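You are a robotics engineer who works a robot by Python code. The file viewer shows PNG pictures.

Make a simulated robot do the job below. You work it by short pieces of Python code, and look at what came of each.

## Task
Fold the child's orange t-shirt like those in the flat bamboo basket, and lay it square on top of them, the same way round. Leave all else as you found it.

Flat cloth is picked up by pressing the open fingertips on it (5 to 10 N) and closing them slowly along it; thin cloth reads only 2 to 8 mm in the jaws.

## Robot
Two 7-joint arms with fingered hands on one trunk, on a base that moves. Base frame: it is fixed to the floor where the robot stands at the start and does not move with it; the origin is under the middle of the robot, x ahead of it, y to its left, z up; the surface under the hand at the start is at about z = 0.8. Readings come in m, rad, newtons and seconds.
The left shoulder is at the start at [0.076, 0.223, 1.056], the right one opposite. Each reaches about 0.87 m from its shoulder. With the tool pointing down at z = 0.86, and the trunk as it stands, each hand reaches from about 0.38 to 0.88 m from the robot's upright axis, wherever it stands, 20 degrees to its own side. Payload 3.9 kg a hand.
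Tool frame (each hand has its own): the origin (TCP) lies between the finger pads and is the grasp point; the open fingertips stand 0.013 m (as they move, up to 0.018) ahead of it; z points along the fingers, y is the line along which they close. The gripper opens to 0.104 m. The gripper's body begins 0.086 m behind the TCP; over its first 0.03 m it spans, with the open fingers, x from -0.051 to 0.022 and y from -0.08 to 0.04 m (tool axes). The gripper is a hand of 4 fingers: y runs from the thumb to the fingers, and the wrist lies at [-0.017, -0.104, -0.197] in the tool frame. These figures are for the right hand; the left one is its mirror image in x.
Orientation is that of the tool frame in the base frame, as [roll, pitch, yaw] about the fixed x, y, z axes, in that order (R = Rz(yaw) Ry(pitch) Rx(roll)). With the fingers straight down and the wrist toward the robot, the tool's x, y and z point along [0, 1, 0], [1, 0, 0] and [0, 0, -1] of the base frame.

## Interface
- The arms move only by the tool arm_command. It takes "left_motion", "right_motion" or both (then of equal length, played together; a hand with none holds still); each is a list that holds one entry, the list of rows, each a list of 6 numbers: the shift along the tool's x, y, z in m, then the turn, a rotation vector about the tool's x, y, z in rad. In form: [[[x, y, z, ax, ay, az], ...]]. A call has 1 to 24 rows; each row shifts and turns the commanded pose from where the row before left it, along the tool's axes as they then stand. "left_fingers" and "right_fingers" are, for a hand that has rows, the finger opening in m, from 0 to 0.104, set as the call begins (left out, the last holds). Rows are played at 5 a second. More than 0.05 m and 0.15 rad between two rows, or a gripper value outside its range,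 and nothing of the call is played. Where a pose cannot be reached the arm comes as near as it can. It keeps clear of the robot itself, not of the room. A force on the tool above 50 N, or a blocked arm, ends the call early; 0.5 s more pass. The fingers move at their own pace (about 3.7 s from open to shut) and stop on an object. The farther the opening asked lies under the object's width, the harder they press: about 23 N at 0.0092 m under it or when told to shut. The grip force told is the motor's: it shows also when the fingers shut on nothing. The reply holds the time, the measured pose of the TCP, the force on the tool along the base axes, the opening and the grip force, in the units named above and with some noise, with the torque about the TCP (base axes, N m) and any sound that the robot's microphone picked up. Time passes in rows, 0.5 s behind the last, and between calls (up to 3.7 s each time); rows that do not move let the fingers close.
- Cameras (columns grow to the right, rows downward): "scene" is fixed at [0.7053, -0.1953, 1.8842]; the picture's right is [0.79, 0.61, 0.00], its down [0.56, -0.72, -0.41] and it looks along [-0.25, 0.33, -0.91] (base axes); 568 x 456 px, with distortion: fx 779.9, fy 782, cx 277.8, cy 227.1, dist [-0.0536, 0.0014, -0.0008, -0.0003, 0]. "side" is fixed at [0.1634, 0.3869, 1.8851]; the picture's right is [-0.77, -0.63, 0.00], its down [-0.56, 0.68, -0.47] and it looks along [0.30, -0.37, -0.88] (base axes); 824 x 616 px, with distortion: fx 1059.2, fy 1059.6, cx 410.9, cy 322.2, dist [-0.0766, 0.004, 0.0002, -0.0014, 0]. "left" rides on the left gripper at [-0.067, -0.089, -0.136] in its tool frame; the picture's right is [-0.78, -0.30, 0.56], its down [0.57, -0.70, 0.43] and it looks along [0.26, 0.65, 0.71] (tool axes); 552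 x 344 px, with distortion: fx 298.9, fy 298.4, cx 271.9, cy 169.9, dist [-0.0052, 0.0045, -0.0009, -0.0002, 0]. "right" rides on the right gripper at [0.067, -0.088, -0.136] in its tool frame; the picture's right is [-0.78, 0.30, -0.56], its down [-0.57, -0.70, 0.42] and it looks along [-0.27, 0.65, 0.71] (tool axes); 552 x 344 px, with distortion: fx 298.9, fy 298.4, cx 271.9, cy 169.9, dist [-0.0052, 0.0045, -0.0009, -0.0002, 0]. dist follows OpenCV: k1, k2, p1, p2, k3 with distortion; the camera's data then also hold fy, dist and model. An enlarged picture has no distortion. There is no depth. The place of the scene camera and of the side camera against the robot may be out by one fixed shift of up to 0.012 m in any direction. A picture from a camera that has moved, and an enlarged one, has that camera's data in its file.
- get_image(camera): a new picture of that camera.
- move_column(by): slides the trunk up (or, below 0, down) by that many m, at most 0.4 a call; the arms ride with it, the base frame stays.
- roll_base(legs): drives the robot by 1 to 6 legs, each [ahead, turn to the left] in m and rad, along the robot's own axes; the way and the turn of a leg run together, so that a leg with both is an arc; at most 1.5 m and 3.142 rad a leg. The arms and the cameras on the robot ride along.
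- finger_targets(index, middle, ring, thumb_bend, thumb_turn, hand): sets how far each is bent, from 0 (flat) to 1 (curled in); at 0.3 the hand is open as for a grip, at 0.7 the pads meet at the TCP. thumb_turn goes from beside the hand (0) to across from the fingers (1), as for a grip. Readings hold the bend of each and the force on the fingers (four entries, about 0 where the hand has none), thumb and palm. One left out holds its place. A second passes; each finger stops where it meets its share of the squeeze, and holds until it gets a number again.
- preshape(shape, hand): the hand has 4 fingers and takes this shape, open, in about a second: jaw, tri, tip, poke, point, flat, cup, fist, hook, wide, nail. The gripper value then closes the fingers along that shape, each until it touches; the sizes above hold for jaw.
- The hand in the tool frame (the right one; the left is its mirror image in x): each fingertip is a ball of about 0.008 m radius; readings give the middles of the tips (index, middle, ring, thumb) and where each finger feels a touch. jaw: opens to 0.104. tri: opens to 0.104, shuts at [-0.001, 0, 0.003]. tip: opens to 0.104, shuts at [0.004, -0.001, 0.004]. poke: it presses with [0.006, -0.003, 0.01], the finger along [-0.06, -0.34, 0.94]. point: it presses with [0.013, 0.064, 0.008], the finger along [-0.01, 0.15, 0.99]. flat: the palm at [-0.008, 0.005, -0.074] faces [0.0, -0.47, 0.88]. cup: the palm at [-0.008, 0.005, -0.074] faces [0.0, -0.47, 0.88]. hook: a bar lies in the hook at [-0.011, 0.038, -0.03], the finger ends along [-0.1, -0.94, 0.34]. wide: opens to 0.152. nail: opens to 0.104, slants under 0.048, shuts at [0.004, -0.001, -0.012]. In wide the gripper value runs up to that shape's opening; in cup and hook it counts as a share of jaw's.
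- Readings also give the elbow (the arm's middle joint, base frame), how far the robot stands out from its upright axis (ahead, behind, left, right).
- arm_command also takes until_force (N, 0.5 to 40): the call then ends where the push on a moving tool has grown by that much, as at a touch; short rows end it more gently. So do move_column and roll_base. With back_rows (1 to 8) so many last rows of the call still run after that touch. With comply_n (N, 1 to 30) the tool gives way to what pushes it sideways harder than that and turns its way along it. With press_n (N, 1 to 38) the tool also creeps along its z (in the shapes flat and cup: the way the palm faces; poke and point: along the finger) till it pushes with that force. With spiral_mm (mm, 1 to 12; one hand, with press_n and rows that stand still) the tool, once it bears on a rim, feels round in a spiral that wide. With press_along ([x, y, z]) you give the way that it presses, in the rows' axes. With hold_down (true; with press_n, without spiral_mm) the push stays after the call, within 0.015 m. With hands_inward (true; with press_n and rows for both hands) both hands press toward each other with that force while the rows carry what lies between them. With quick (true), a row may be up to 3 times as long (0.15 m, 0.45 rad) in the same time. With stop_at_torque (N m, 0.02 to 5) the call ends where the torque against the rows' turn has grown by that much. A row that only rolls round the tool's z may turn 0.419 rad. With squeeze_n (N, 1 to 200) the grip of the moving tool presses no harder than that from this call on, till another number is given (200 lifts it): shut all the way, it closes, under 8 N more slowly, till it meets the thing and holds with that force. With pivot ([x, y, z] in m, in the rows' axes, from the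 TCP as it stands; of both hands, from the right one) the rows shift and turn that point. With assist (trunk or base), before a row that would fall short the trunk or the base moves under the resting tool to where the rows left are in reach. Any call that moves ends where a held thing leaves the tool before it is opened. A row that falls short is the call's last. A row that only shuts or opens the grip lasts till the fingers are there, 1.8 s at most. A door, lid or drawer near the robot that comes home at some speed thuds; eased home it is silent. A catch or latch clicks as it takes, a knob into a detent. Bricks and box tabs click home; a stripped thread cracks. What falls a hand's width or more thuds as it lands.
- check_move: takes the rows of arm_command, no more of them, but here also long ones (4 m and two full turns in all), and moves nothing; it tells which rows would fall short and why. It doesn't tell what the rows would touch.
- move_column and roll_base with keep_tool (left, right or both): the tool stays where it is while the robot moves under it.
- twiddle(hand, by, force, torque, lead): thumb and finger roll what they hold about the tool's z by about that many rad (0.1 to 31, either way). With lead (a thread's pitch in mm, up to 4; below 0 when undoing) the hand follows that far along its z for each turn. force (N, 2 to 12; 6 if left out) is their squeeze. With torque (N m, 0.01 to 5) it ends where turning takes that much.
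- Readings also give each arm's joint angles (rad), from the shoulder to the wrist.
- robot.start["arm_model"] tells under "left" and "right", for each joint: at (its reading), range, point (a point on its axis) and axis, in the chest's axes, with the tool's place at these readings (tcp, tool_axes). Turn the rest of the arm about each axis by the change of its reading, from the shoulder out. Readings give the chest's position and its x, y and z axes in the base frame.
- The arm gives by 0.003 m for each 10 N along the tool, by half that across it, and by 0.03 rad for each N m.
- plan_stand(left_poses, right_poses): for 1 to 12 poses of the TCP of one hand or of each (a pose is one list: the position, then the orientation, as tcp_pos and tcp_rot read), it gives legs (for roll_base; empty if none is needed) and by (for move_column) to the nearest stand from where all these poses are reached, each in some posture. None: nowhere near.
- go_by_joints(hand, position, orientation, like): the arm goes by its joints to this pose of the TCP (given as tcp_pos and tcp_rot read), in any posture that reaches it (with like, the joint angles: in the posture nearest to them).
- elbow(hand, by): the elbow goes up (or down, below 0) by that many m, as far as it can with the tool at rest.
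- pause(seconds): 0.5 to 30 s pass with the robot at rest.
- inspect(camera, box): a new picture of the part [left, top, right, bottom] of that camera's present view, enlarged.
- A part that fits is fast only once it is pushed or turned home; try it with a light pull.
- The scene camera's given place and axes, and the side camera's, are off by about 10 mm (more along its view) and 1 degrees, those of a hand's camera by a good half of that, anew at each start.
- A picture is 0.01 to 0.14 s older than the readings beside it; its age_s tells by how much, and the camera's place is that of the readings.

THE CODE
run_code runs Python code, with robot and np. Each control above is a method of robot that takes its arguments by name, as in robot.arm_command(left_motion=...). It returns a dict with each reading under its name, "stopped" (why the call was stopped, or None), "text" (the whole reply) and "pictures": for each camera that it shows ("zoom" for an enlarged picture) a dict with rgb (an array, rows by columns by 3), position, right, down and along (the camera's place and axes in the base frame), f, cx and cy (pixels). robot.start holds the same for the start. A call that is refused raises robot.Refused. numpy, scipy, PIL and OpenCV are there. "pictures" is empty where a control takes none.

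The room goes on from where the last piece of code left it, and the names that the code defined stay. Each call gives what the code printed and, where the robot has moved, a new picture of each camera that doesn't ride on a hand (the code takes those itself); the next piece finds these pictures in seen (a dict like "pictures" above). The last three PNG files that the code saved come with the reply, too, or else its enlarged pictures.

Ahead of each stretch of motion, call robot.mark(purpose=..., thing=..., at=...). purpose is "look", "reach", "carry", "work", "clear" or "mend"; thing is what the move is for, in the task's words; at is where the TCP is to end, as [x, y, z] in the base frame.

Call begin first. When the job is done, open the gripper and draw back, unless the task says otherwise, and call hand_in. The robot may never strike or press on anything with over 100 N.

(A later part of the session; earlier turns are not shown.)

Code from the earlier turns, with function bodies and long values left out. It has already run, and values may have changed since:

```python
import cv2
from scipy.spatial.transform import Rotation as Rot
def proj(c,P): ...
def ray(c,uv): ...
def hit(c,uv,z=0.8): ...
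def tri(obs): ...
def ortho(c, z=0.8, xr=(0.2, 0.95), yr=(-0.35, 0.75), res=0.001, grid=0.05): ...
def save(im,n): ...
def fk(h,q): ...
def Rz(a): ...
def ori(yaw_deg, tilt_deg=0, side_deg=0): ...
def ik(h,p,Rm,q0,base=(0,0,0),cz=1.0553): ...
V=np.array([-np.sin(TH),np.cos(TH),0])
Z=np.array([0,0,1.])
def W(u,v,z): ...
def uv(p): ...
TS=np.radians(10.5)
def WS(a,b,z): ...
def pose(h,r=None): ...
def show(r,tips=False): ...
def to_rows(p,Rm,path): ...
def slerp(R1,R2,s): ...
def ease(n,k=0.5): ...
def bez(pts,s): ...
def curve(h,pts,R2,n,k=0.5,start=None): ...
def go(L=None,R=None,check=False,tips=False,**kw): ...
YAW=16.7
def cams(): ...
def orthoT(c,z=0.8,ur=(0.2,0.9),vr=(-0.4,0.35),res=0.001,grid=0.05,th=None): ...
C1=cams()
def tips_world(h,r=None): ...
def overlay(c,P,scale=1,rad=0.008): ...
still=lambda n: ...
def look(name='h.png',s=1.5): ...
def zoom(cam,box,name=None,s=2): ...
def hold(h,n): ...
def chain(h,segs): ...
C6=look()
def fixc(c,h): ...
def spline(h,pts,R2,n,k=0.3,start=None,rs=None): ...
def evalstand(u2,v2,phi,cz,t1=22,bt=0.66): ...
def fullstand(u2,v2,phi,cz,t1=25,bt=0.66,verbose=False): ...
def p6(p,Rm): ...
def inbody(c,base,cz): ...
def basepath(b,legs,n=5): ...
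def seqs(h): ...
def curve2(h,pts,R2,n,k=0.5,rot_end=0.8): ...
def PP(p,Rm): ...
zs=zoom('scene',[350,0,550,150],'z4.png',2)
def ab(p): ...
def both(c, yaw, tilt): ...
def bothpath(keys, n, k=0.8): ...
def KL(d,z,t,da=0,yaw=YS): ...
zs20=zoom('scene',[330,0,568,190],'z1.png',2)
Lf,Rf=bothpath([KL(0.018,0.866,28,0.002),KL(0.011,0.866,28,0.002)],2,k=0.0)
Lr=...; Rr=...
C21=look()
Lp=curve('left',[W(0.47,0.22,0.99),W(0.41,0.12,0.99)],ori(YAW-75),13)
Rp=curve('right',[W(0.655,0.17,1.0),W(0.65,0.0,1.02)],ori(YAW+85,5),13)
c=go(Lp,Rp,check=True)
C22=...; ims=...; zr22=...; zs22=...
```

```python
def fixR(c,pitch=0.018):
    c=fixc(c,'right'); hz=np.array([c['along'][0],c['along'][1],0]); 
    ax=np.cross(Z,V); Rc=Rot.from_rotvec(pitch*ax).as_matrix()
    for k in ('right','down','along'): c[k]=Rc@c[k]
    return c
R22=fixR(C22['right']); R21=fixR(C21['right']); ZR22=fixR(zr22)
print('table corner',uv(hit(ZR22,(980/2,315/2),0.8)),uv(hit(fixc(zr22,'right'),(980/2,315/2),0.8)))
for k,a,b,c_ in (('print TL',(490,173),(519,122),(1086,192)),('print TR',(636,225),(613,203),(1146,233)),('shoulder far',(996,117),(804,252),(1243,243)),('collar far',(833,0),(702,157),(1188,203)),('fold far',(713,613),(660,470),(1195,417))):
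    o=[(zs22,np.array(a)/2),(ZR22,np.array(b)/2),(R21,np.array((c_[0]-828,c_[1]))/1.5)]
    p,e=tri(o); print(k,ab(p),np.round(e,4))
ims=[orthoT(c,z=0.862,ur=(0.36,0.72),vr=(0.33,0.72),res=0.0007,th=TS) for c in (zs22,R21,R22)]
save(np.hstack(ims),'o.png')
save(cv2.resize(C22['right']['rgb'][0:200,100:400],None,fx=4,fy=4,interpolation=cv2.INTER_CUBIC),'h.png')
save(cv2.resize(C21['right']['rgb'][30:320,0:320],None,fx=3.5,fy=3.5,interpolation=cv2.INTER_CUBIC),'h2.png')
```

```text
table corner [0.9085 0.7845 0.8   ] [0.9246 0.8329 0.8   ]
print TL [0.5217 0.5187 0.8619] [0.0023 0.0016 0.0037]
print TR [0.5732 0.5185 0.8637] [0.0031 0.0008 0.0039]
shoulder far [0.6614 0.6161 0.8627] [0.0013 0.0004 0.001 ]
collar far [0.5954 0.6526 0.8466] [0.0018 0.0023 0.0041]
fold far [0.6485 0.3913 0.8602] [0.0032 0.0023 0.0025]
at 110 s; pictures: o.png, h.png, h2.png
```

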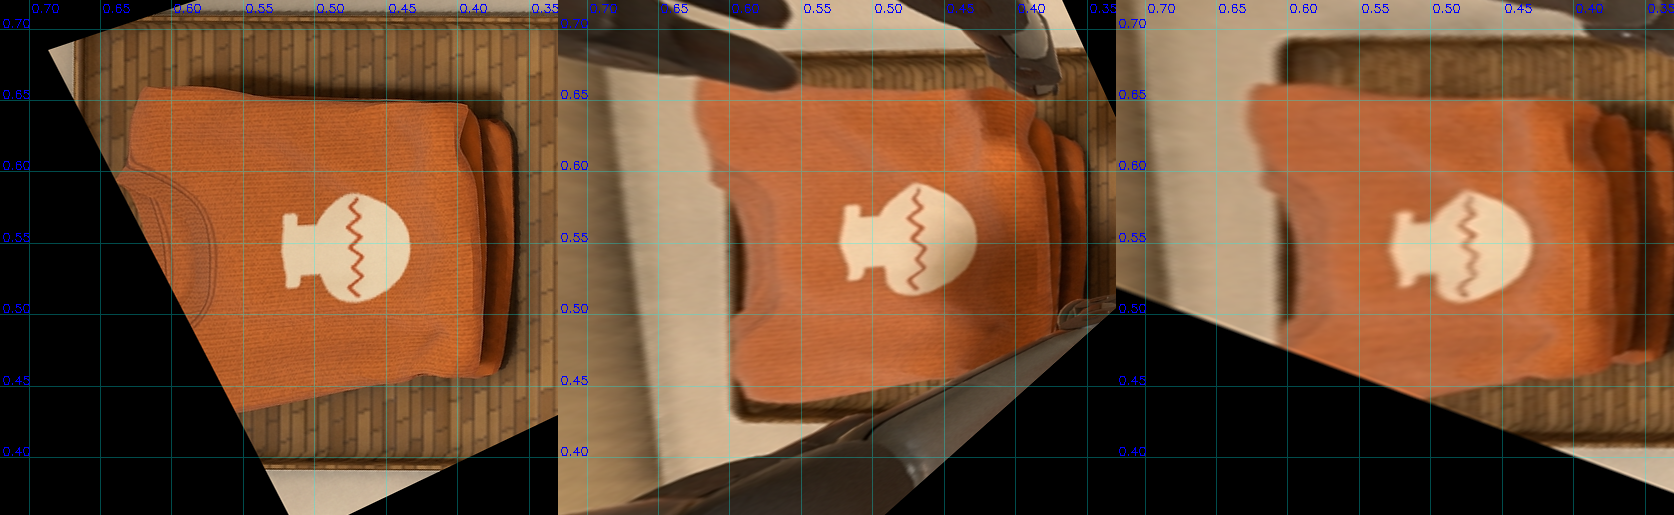

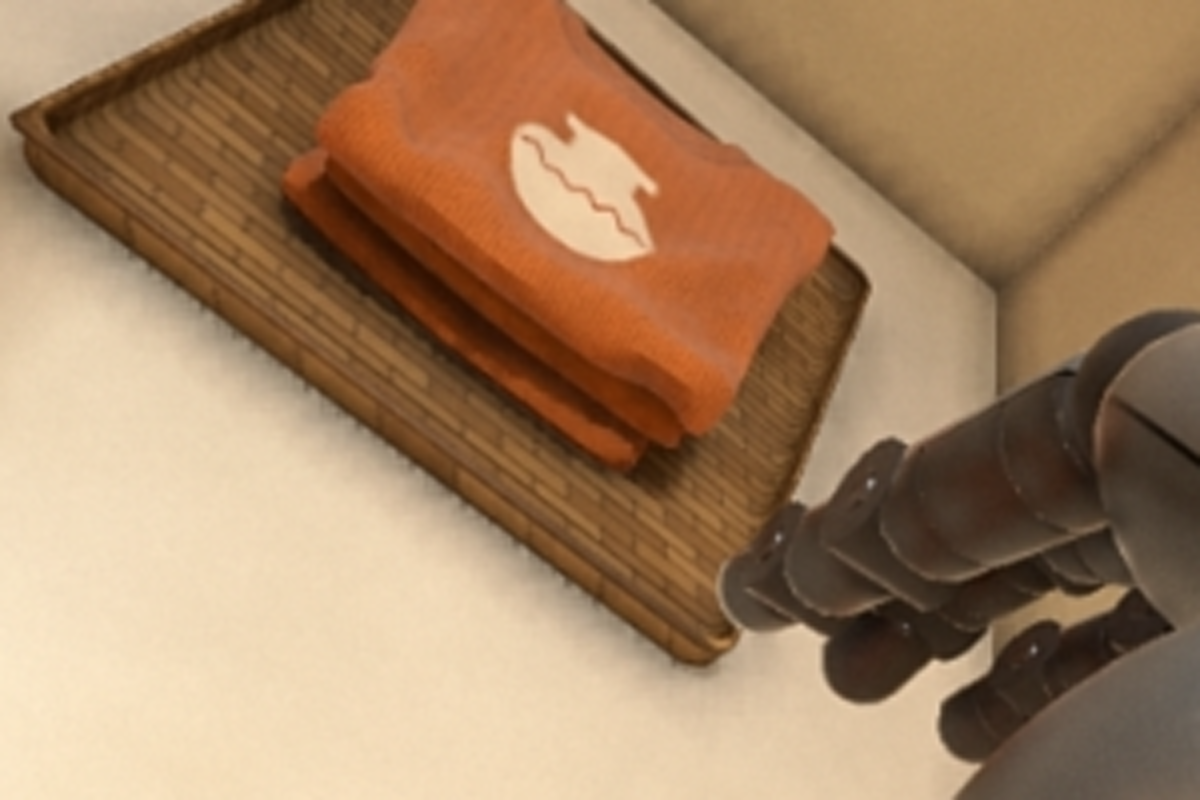

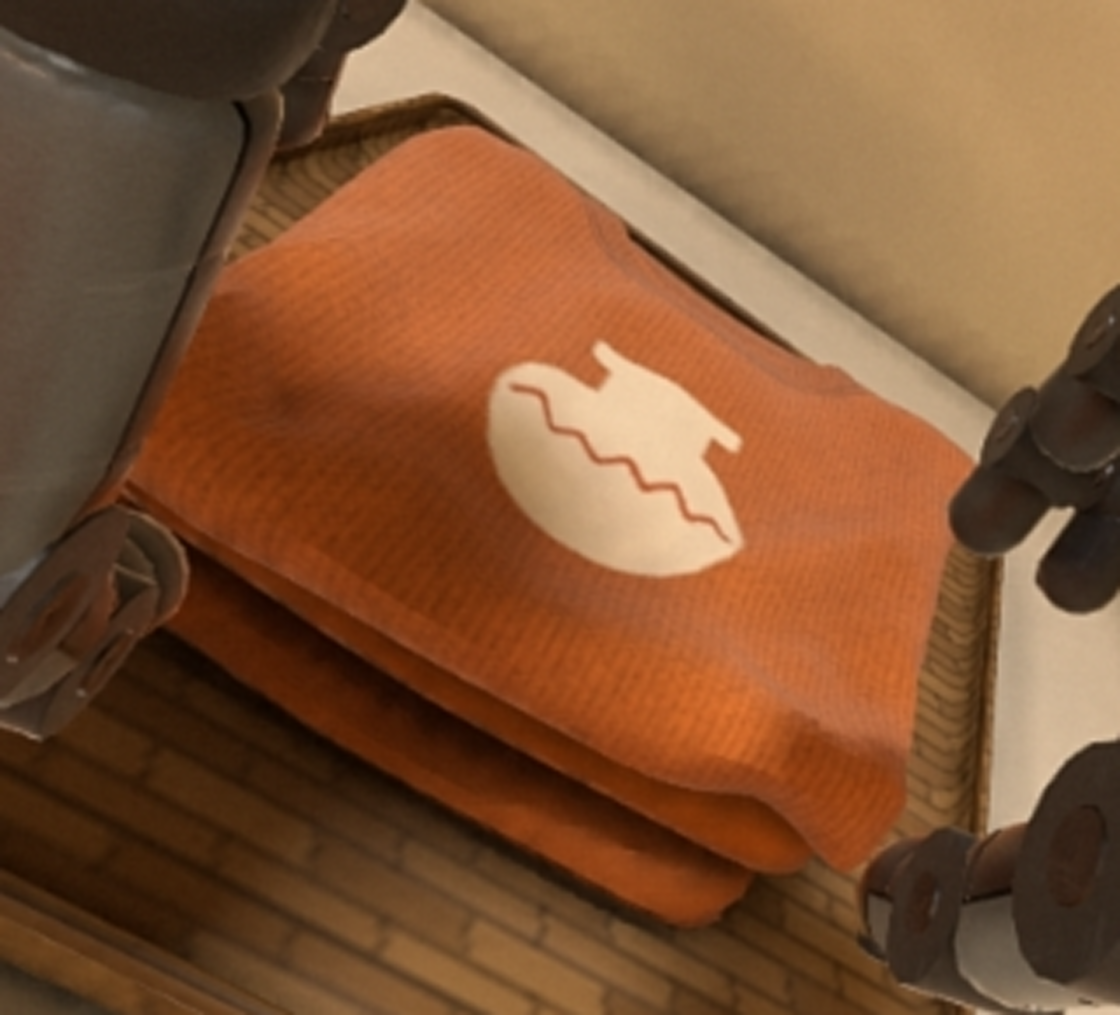

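```python
r=robot.pause(seconds=2); show(r)
S23=robot.get_image(camera='scene')['pictures']['scene']
def shift(a,b,box):
    x0,y0,x1,y1=box
    g=lambda c:cv2.cvtColor(c['rgb'][y0:y1,x0:x1],cv2.COLOR_RGB2GRAY).astype(np.float32)
    return np.round(cv2.phaseCorrelate(g(a),g(b))[0],2)
print('shirt since release (px)',shift(C22['scene'],S23,(390,0,540,110)))
print('basket since before (px)',shift(C1['scene'],S23,(480,130,540,195)))
save(np.hstack([cv2.resize(c['rgb'][0:200,300:568],None,fx=2.5,fy=2.5,interpolation=cv2.INTER_CUBIC) for c in (C6['scene'],S23)]),'cmp.png')
```

```text
t 112.2 stopped None base [0.0566, 0.1388, 0.732] chest [0.0543, 0.1415, 1.1547]
  left uvz [0.4107 0.1204 0.9908] rot [3.138 0.005 0.553] F [-0.6, -0.2, 0.1] w 0.1037 g 0.2 ff [0.0, 0.1, 0.0, 0.0, 0.1, 0.0] elbow [0.29 0.55 1.11]
  right uvz [0.649  0.0003 1.0206] rot [ 3.058 -0.002 -2.941] F [0.1, 0.3, -0.1] w 0.103 g 0.1 ff [0.1, 0.0, 0.1, 0.0, 0.0, 0.0] elbow [ 0.36 -0.29  1.28]
shirt since release (px) [-0.02  0.01]
basket since before (px) [-0.04  0.07]
at 112 s; pictures: scene, side, cmp.png
```

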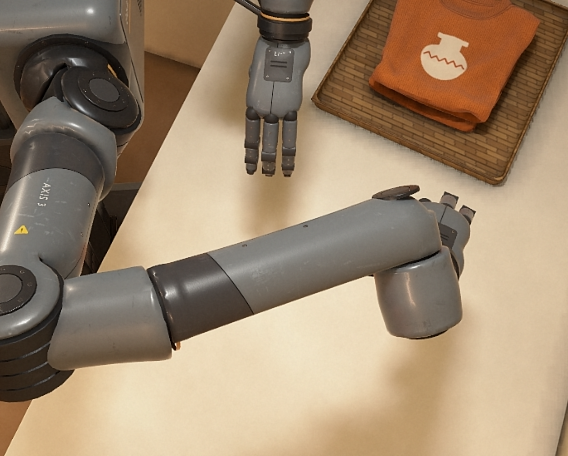

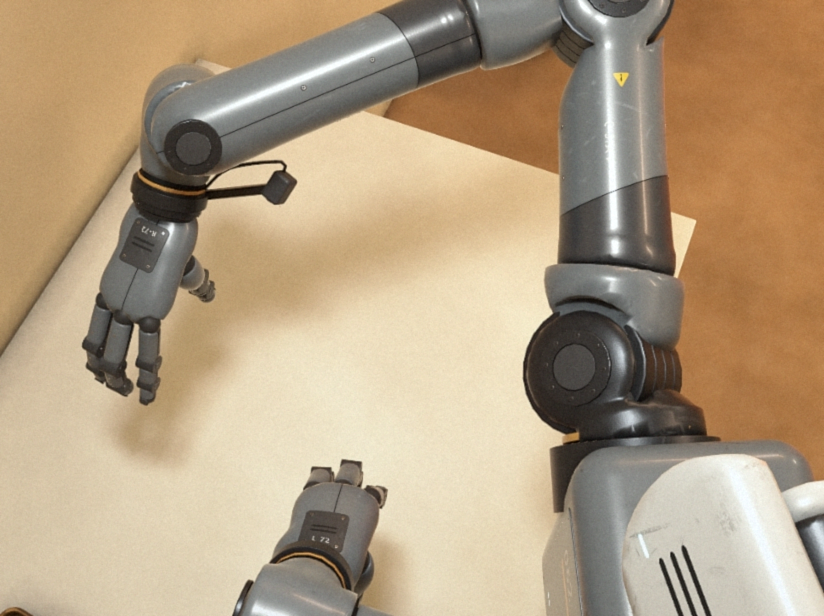

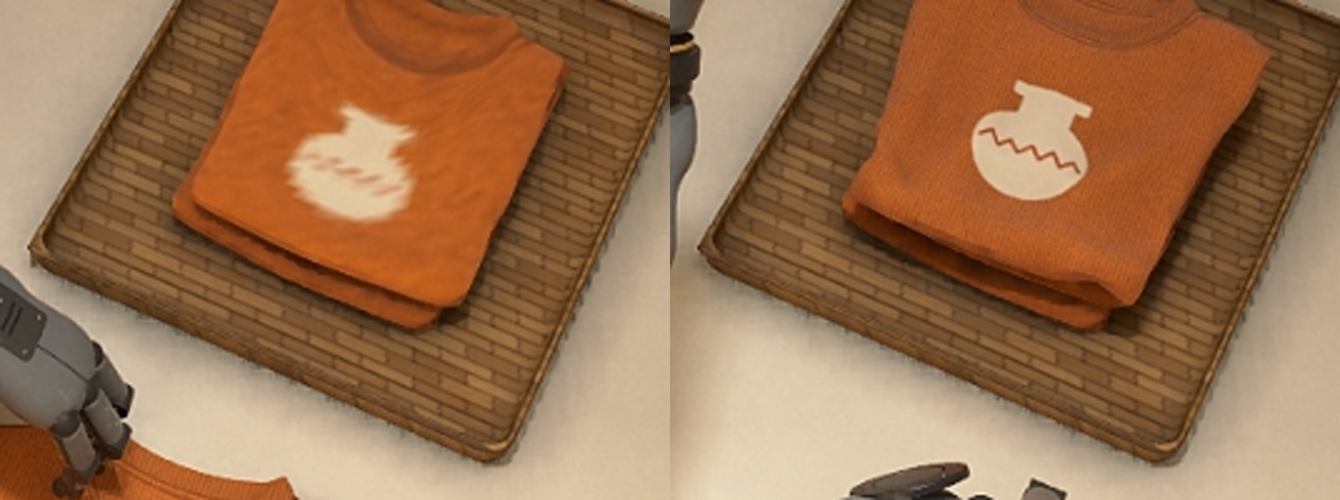

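Request:
hand_in()

```text
Handed in.
```

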